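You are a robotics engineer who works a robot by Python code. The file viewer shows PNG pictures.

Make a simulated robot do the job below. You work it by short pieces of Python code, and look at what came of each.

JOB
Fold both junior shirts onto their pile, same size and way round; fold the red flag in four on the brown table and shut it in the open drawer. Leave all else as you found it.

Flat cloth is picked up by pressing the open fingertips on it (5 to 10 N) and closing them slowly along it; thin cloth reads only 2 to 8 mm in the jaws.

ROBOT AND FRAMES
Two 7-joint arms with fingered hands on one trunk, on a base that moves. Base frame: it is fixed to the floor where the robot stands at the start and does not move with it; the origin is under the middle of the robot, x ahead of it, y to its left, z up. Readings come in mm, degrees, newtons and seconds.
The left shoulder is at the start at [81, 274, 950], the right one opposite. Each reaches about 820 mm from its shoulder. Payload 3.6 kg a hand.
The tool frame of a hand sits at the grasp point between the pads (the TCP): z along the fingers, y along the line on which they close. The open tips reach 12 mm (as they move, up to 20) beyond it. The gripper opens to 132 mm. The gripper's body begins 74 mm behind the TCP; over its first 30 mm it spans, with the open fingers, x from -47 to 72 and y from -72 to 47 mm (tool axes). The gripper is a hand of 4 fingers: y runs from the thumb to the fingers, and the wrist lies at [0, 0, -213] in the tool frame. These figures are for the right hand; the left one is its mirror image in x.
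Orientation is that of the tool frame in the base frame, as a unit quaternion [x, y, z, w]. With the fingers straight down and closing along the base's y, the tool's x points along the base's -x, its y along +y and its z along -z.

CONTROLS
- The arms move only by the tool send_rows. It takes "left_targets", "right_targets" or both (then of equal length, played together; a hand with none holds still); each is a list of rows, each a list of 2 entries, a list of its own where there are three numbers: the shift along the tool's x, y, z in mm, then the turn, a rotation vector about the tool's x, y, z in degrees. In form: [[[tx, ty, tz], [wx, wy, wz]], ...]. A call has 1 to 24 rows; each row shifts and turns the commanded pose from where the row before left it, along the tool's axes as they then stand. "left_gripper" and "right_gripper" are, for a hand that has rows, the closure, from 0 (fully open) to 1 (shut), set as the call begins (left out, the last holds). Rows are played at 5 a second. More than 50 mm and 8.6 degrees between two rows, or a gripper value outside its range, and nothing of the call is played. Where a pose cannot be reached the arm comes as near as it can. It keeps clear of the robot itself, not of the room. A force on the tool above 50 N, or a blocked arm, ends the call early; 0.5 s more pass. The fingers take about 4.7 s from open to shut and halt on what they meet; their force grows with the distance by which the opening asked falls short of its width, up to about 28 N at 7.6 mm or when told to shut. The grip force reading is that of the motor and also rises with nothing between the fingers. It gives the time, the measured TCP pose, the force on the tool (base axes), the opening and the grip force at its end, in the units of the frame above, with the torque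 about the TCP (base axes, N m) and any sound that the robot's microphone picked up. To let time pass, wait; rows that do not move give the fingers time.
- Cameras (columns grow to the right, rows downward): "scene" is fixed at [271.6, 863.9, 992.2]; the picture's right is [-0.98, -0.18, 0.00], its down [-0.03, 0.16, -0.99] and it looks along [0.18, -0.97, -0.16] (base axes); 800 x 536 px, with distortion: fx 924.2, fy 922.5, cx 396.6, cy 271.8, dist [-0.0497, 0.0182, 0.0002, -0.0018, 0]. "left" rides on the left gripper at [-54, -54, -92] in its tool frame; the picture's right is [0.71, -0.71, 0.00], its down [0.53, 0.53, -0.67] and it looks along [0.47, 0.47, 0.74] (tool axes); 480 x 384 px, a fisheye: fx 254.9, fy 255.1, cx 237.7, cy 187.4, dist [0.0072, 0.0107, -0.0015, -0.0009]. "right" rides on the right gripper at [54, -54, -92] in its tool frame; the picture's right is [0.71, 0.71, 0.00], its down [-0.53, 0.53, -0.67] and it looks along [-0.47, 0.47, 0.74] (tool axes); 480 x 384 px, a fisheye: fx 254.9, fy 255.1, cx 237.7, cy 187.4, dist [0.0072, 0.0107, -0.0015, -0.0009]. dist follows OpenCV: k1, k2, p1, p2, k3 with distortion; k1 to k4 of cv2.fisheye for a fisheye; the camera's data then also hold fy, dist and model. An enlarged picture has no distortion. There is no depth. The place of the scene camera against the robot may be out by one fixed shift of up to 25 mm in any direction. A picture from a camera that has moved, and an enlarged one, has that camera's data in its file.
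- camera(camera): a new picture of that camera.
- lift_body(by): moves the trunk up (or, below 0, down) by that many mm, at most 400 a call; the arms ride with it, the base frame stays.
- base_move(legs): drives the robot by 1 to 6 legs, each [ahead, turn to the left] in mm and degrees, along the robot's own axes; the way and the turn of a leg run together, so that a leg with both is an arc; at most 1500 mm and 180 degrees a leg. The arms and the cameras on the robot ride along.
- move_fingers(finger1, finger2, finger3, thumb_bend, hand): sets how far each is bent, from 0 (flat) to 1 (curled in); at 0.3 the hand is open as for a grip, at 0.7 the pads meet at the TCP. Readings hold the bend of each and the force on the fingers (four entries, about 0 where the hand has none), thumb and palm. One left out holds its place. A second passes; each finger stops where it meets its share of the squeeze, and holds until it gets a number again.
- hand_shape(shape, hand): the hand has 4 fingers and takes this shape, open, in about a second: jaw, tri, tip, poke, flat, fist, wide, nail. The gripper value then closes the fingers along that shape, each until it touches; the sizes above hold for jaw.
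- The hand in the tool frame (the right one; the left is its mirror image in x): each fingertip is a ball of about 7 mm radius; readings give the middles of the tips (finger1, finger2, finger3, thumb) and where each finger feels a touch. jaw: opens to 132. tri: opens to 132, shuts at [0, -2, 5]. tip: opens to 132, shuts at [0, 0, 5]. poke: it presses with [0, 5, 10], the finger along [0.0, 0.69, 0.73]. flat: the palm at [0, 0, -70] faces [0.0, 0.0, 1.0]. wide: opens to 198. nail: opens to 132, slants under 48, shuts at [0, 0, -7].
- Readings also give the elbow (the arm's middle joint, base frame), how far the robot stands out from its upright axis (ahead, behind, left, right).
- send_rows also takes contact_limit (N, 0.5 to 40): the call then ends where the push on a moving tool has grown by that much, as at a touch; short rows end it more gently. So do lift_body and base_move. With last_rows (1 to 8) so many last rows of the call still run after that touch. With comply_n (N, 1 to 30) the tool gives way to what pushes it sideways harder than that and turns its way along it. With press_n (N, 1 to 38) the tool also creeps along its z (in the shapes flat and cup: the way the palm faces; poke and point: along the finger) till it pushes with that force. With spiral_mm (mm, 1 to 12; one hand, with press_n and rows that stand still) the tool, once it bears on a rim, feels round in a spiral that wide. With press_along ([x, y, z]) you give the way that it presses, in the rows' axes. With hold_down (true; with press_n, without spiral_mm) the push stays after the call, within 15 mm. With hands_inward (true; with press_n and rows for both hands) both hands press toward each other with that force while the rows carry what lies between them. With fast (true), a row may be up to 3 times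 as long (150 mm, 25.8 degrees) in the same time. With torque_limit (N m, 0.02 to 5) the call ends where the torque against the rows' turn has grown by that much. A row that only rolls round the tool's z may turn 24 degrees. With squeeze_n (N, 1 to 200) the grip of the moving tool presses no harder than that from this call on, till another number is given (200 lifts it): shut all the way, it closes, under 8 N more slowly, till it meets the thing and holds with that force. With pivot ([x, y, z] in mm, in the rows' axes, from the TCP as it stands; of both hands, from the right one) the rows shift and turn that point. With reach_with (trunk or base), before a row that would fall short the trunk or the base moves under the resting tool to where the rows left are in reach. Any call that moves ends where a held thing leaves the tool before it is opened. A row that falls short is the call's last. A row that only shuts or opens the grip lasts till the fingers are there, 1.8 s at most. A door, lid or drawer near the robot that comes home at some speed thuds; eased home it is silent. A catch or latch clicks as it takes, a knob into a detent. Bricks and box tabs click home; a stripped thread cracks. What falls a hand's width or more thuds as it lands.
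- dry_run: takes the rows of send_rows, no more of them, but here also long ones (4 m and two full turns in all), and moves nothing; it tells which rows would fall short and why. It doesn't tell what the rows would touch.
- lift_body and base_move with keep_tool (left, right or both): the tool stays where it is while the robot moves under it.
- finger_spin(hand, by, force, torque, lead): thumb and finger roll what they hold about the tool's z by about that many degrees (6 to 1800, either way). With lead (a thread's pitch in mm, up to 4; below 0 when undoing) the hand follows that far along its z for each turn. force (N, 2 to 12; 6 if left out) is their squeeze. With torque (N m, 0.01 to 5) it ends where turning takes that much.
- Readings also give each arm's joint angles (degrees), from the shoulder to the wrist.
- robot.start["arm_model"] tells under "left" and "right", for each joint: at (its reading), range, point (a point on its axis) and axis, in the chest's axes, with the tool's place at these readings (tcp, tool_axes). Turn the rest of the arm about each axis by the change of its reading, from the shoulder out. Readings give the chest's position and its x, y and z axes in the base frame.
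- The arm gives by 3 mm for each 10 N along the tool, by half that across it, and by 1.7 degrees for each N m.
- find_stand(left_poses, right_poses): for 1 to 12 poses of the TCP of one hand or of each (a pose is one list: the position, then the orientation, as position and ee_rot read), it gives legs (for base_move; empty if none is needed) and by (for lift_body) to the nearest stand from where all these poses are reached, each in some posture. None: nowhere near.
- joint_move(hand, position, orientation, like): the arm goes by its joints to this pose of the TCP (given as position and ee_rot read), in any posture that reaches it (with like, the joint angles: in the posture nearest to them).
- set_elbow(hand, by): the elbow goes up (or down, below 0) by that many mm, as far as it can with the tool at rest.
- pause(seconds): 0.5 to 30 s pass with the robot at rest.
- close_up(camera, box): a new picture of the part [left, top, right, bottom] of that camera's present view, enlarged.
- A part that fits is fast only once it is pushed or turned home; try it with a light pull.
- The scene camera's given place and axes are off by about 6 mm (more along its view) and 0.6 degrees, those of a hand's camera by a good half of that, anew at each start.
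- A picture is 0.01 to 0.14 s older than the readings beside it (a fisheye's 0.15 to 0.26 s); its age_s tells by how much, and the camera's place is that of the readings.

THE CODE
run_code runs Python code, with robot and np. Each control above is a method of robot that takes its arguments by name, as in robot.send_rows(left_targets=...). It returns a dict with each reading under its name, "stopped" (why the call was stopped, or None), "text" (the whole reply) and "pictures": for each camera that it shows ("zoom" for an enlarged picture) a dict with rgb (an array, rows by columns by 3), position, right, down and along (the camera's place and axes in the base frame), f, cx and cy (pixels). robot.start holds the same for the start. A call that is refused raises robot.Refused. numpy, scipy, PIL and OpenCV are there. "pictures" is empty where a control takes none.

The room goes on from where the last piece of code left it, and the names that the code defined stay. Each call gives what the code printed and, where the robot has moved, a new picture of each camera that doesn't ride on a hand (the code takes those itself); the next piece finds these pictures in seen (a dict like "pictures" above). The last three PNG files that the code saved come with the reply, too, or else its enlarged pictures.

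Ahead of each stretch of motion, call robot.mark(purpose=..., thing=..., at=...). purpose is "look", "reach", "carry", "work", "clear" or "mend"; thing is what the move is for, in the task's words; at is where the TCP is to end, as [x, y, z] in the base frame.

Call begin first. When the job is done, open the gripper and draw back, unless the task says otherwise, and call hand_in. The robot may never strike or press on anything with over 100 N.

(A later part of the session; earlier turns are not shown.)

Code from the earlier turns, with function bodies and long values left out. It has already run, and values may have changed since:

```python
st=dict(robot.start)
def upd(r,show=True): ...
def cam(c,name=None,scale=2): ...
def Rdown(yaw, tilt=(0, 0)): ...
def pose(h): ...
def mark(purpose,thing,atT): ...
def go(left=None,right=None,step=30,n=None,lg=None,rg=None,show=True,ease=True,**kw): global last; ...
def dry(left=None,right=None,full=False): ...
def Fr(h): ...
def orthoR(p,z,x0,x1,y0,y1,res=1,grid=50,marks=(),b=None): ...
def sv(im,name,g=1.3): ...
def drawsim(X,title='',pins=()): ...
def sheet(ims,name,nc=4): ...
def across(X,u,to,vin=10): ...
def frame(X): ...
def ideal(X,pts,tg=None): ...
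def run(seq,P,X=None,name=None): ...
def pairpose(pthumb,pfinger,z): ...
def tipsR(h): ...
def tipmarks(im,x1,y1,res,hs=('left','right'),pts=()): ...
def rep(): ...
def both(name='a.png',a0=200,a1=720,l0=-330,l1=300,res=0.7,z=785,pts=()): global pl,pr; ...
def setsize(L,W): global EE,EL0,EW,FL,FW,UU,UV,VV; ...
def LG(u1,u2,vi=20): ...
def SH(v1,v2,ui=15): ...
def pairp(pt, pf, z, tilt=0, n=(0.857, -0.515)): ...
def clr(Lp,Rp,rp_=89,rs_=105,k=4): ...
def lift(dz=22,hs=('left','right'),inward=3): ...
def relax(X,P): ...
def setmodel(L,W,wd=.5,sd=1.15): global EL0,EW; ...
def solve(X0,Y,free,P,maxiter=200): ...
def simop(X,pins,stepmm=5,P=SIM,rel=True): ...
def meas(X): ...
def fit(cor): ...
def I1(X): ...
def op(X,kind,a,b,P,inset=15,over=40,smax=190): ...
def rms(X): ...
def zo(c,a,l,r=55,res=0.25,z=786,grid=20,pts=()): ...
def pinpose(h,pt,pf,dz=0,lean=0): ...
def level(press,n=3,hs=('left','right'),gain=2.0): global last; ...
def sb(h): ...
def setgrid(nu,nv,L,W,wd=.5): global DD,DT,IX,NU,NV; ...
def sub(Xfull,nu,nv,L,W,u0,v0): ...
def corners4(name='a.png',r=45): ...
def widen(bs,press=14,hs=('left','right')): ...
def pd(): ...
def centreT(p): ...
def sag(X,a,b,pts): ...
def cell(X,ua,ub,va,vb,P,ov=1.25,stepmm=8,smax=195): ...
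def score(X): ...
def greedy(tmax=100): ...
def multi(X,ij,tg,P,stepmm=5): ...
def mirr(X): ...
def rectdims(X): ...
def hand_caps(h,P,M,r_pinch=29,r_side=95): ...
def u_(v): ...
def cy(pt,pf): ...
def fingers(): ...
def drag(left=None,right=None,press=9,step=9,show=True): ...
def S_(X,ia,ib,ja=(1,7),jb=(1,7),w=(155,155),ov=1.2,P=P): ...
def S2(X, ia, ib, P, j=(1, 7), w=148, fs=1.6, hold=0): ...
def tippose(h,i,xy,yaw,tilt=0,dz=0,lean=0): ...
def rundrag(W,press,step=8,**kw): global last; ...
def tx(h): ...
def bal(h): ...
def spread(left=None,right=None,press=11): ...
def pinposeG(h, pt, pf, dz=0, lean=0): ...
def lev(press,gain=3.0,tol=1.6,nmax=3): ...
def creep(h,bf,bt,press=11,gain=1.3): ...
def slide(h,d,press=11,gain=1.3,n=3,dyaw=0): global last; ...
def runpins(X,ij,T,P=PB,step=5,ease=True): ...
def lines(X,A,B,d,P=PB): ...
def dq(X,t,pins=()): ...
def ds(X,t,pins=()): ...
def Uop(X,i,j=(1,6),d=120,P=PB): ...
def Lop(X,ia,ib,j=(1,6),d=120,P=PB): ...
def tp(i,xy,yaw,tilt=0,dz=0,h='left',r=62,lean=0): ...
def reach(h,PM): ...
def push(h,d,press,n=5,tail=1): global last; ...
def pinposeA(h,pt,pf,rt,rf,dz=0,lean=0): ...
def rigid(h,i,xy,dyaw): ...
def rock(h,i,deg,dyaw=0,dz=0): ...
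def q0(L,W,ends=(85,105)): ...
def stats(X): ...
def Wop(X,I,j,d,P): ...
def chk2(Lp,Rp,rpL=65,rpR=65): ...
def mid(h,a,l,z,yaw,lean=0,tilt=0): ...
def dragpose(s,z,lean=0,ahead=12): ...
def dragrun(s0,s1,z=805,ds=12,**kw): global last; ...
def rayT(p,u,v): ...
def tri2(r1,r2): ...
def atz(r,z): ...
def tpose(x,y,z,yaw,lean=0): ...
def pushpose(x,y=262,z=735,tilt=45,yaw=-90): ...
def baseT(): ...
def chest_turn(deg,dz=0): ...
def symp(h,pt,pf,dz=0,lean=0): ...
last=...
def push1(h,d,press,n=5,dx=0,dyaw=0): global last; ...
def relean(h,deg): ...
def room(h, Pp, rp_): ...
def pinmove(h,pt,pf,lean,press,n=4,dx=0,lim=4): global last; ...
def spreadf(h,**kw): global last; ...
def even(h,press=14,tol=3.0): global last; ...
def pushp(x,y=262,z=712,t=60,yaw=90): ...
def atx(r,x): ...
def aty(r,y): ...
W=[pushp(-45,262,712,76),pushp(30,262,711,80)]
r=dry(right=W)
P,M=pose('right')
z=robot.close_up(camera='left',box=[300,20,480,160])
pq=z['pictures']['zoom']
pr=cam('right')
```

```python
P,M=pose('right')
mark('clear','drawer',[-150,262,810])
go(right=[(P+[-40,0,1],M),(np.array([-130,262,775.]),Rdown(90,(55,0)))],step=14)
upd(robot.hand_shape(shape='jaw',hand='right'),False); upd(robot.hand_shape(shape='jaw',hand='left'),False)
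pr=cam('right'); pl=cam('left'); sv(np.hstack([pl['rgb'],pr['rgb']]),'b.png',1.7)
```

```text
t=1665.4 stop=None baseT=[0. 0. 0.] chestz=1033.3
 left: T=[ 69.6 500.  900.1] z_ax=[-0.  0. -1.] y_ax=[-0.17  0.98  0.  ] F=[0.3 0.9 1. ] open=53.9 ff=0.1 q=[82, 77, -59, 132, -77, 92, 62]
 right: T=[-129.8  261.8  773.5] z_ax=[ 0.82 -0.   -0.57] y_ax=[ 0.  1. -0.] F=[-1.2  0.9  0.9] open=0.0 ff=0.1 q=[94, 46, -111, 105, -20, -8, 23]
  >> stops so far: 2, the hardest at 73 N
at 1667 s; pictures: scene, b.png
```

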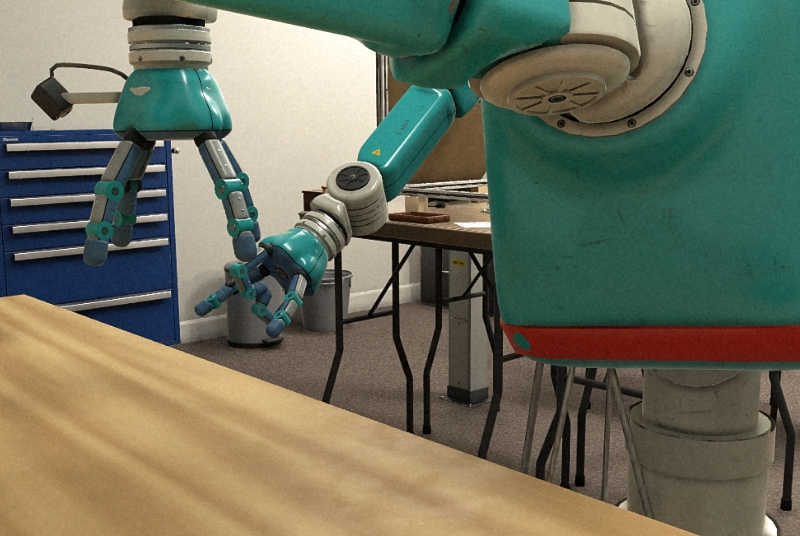

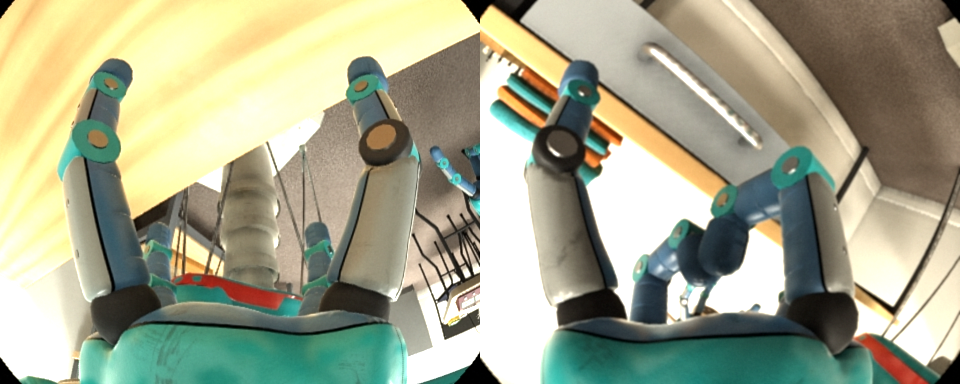

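```python
last=upd(robot.pause(seconds=1.5),False); print(st['right_bend'],st['right_opening'],st['left_bend'],st['left_opening'],Fr('right'),Fr('left'))
z=robot.close_up(camera='right',box=[0,0,330,260]); pq=z['pictures']['zoom']; sv(pq['rgb'],'z2.png',2.0)
pr=cam('right'); sv(pr['rgb'],'b.png',2)
z=robot.close_up(camera='right',box=[0,50,170,220]); sv(z['pictures']['zoom']['rgb'],'z.png',1.6)
```

```text
[1.0, 0.3, 1.0, 0.33] 95.4 [0.3, 0.3, 0.3, 0.3] 131.9 [-1.5  1.3  0.7] [0.3 1.  1.2]
at 1671 s; pictures: scene, z2.png, b.png, z.png
```

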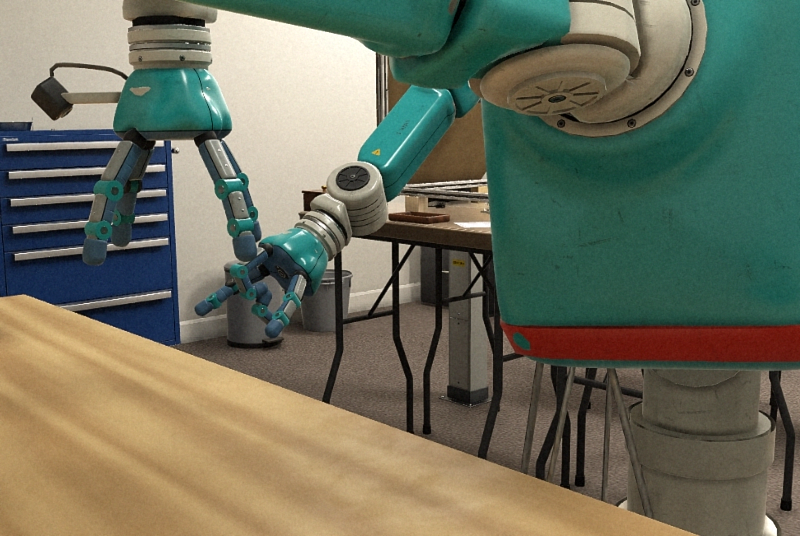

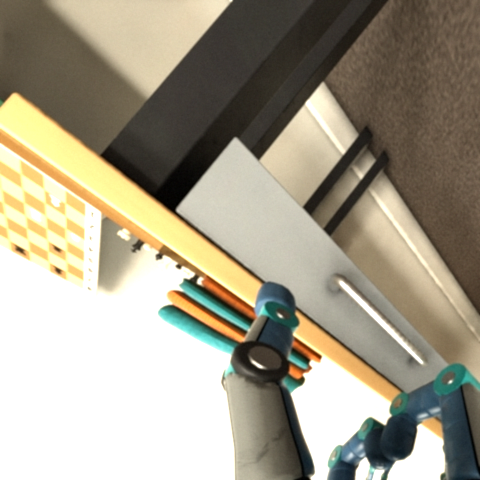

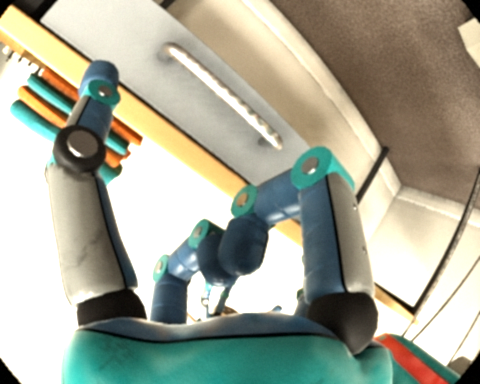

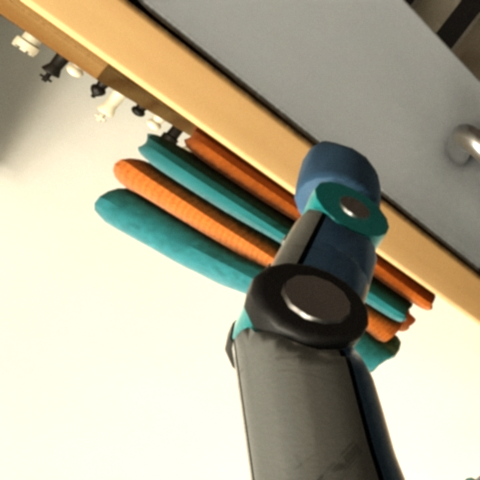

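```python
mark('clear','drawer',pose('right')[0])
last=upd(robot.move_fingers(finger1=0.3,finger3=1.0,hand='right'),False); print(last['stopped'],st['right_bend'],st['right_finger forces'],st['right_fingertips'])
last=upd(robot.pause(seconds=0.8),False); print(st['right_bend'],st['right_finger forces'])
```

```text
None [1.0, 0.3, 1.0, 0.33] [0.0, 0.1, 0.0, 0.0, 0.0, 0.0] [[15.8, 0.3, -49.5], [0.8, 72.1, 4.7], [3.3, -0.1, -51.2], [-0.7, -72.9, 4.9]]
[0.98, 0.3, 1.0, 0.32] [0.1, 0.1, 0.0, 0.0, 0.0, 0.0]
at 1674 s; pictures: scene
```

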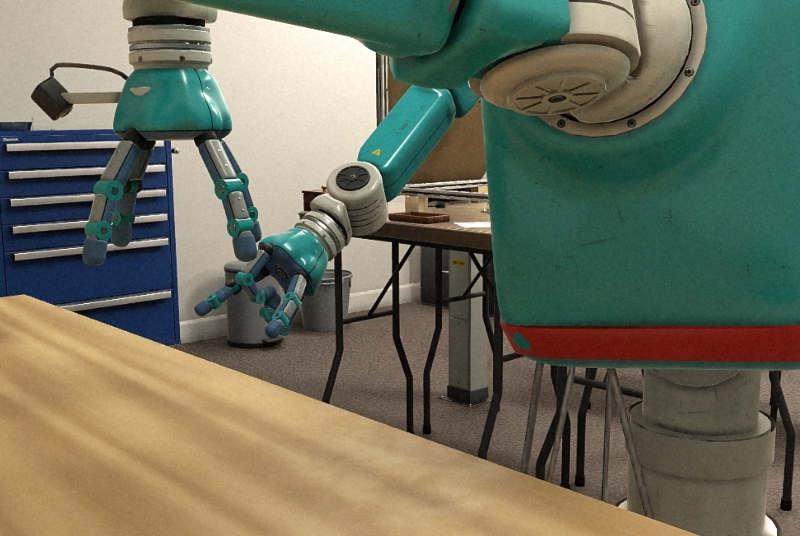

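```python
last=upd(robot.pause(seconds=1.5),False); print(st['right_bend'],st['right_fingertips'])
if st['right_bend'][0]<0.7:
    last=upd(robot.hand_shape(shape='jaw',hand='right'),False); last=upd(robot.pause(seconds=1.0),False); print(st['right_bend'],st['right_opening'])
pr=cam('right'); sv(pr['rgb'],'b.png',2)
```

```text
[0.97, 0.3, 1.0, 0.32] [[18.3, -0.3, -48.9], [0.8, 72.1, 4.7], [6.3, -0.4, -50.3], [-0.7, -72.9, 4.9]]
at 1675 s; pictures: scene, b.png
```

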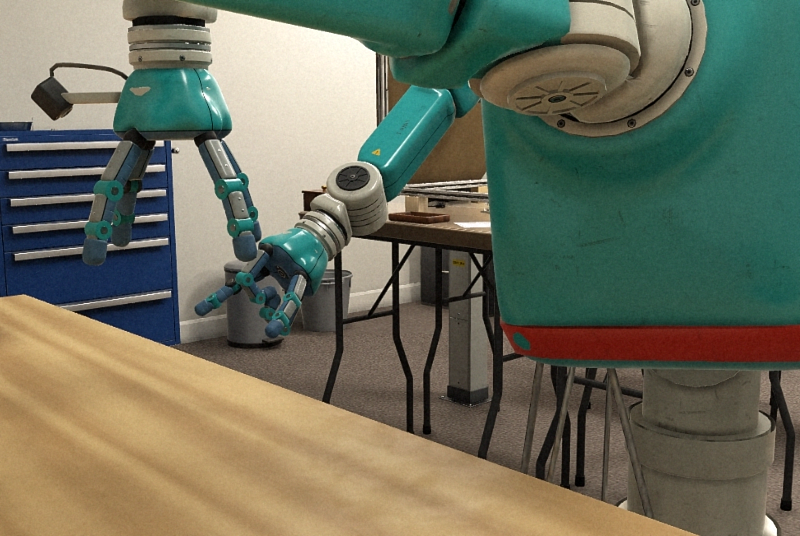

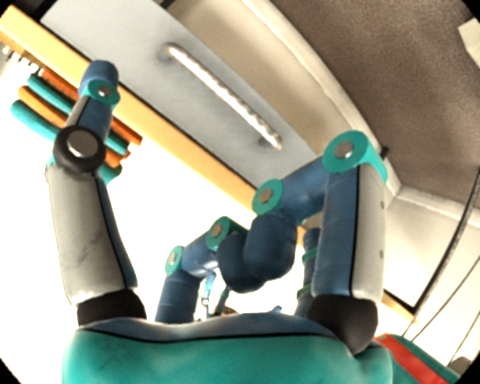

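```python
last=upd(robot.hand_shape(shape='poke',hand='right'),False); print(st['right_bend'],st['right_fingertips'])
if st['right_bend'][0]>0.85 or st['right_bend'][2]>0.85:
    last=upd(robot.pause(seconds=1.0),False); print(st['right_bend'],st['right_fingertips'])
if max(st['right_bend'][0],st['right_bend'][2])<0.9:
    last=upd(robot.hand_shape(shape='jaw',hand='right'),False); print(st['right_bend'],st['right_opening'],st['right_fingertips'])
pr=cam('right'); sv(pr['rgb'],'b.png',2)
```

```text
[1.0, 0.76, 1.0, 0.91] [[5.9, -0.7, -47.1], [-0.1, 18.1, -24.1], [-5.5, 0.1, -48.9], [0.9, 3.0, 4.0]]
[1.0, 0.76, 1.0, 0.91] [[5.9, -0.7, -47.1], [0.0, 20.3, -26.7], [-5.5, 0.1, -48.9], [0.1, 0.7, 5.0]]
at 1678 s; pictures: scene, b.png
```

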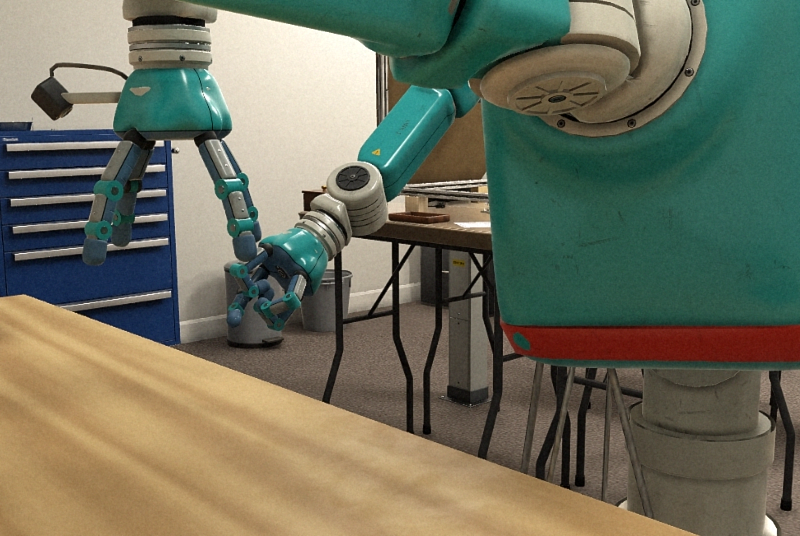

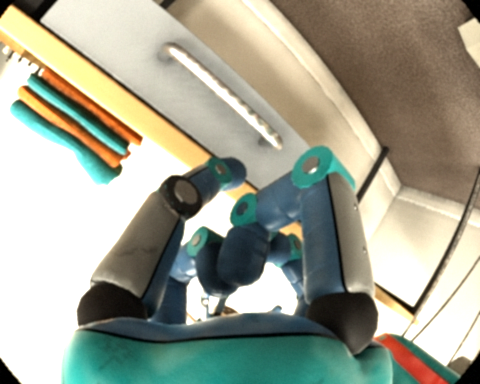

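```python
last=upd(robot.hand_shape(shape='wide',hand='right'),False); print(st['right_bend'],st['right_fingertips'])
last=upd(robot.pause(seconds=1.5),False); print(st['right_bend'],st['right_opening'],st['right_fingertips'])
pr=cam('right'); sv(pr['rgb'],'b.png',2)
```

```text
[1.0, 0.0, 1.0, 0.21] [[6.4, 0.2, -42.9], [0.3, 101.7, -15.2], [-6.2, -0.1, -44.0], [0.1, -100.0, -14.6]]
[1.0, 0.0, 1.0, 0.02] 147.0 [[6.4, 0.2, -42.9], [0.3, 104.3, -18.6], [-6.2, -0.1, -44.0], [-0.1, -105.1, -18.6]]
at 1680 s; pictures: scene, b.png
```

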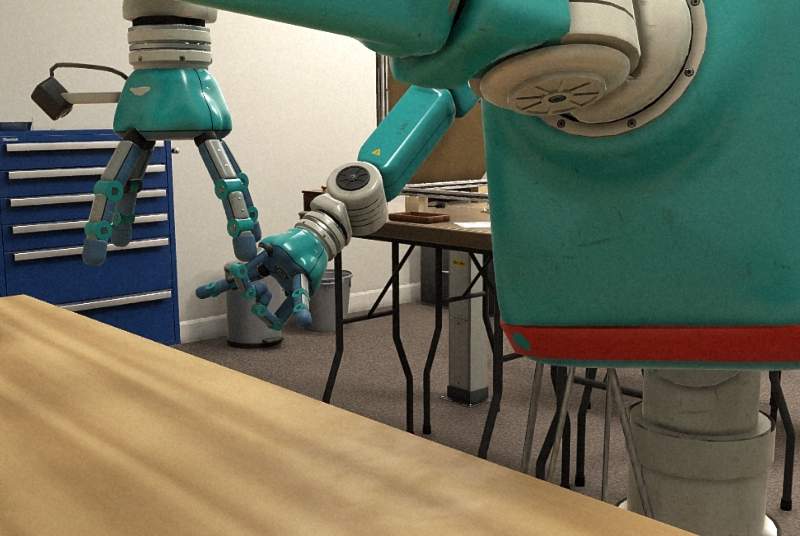

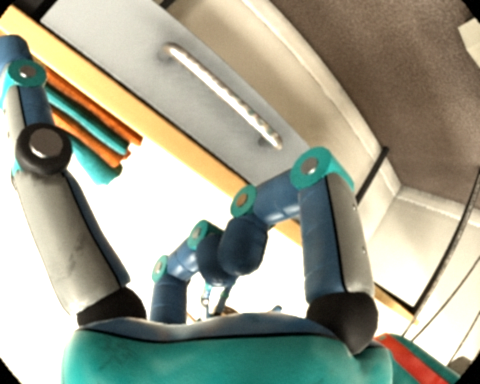

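```python
last=upd(robot.move_fingers(finger1=1.0,finger3=1.0,hand='right'),False); print(st['right_bend'],st['right_fingertips'])
T=np.array(st['right_fingertips'])
if T[0,0]-T[2,0]<15:
    last=upd(robot.pause(seconds=1.0),False); print(st['right_bend'],st['right_fingertips'])
last=upd(robot.move_fingers(finger1=0.1,hand='right'),False); print(st['right_bend'],st['right_fingertips'])
last=upd(robot.pause(seconds=1.0),False); print(st['right_bend'],st['right_fingertips'])
if st['right_bend'][0]<0.7:
    last=upd(robot.hand_shape(shape='jaw',hand='right'),False); last=upd(robot.pause(seconds=0.8),False); print(st['right_bend'],st['right_opening'])
```

```text
[1.0, 0.0, 1.0, 0.02] [[6.1, 0.4, -53.2], [0.3, 104.3, -18.6], [-6.1, -0.2, -54.4], [-0.1, -105.1, -18.6]]
[1.0, 0.0, 1.0, 0.02] [[6.8, -0.3, -59.0], [0.3, 104.3, -18.6], [-6.4, -0.2, -59.5], [-0.1, -105.1, -18.6]]
[0.92, 0.0, 1.0, 0.02] [[15.0, -0.7, -44.3], [0.3, 104.3, -18.6], [3.2, -0.1, -57.6], [-0.1, -105.1, -18.6]]
[0.66, 0.0, 1.0, 0.02] [[29.1, -0.4, -23.6], [0.3, 104.3, -18.6], [14.0, -0.1, -48.2], [-0.1, -105.1, -18.6]]
[0.3, 0.3, 0.3, 0.3] 131.7
at 1689 s; pictures: scene
```

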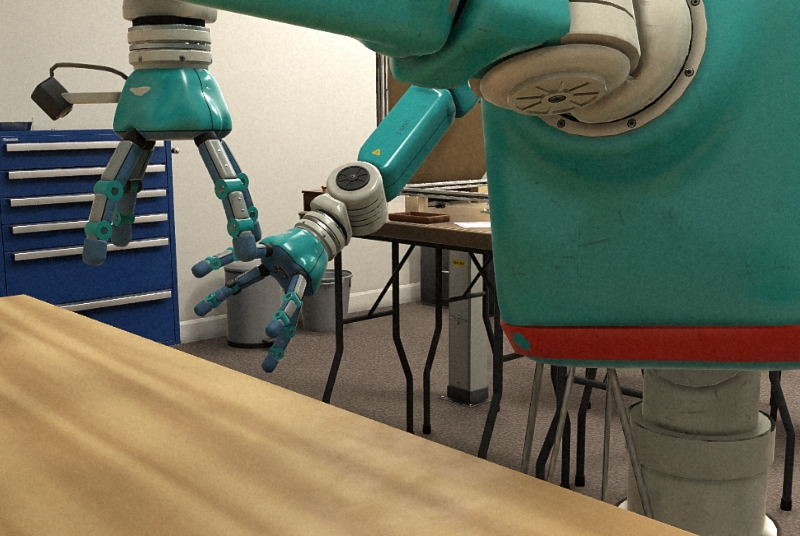

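```python
pr=cam('right'); pl=cam('left'); sv(np.hstack([pl['rgb'],pr['rgb']]),'b.png',1.7)
z=robot.close_up(camera='right',box=[0,0,330,260]); sv(z['pictures']['zoom']['rgb'],'z2.png',1.8)
print(Fr('left'),Fr('right'),tipsR('right'),tipsR('left'),[l for l in last['text'].split('\n') if 'stops' in l])
```

```text
[0.2 0.9 1.2] [-1.2  1.2  0.5] [[-166.8  261.2  711.1]
 [-125.4  335.2  770.8]
 [ -83.9  262.   830.1]
 [-125.3  188.7  771.1]] [[141.4 513.  894.8]
 [ 56.3 572.5 895.4]
 [ -1.9 487.  894.6]
 [ 82.9 428.1 894.7]] ['stops so far: 2, the hardest at 73 N']
at 1689 s; pictures: b.png, z2.png
```

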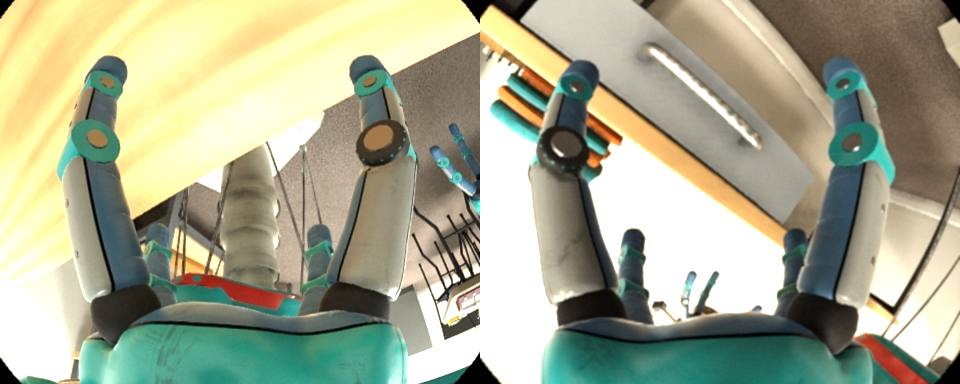

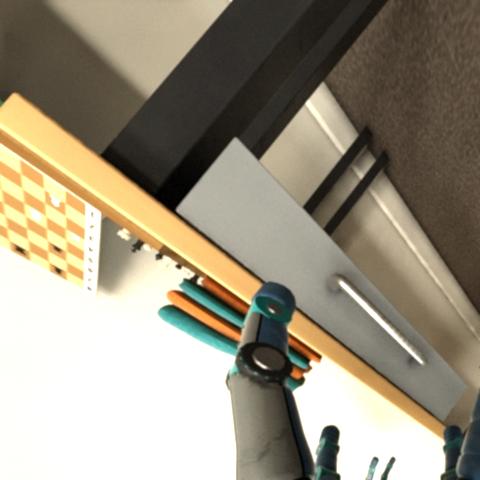

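Request:
hand_in()

```text
Handed in.
```

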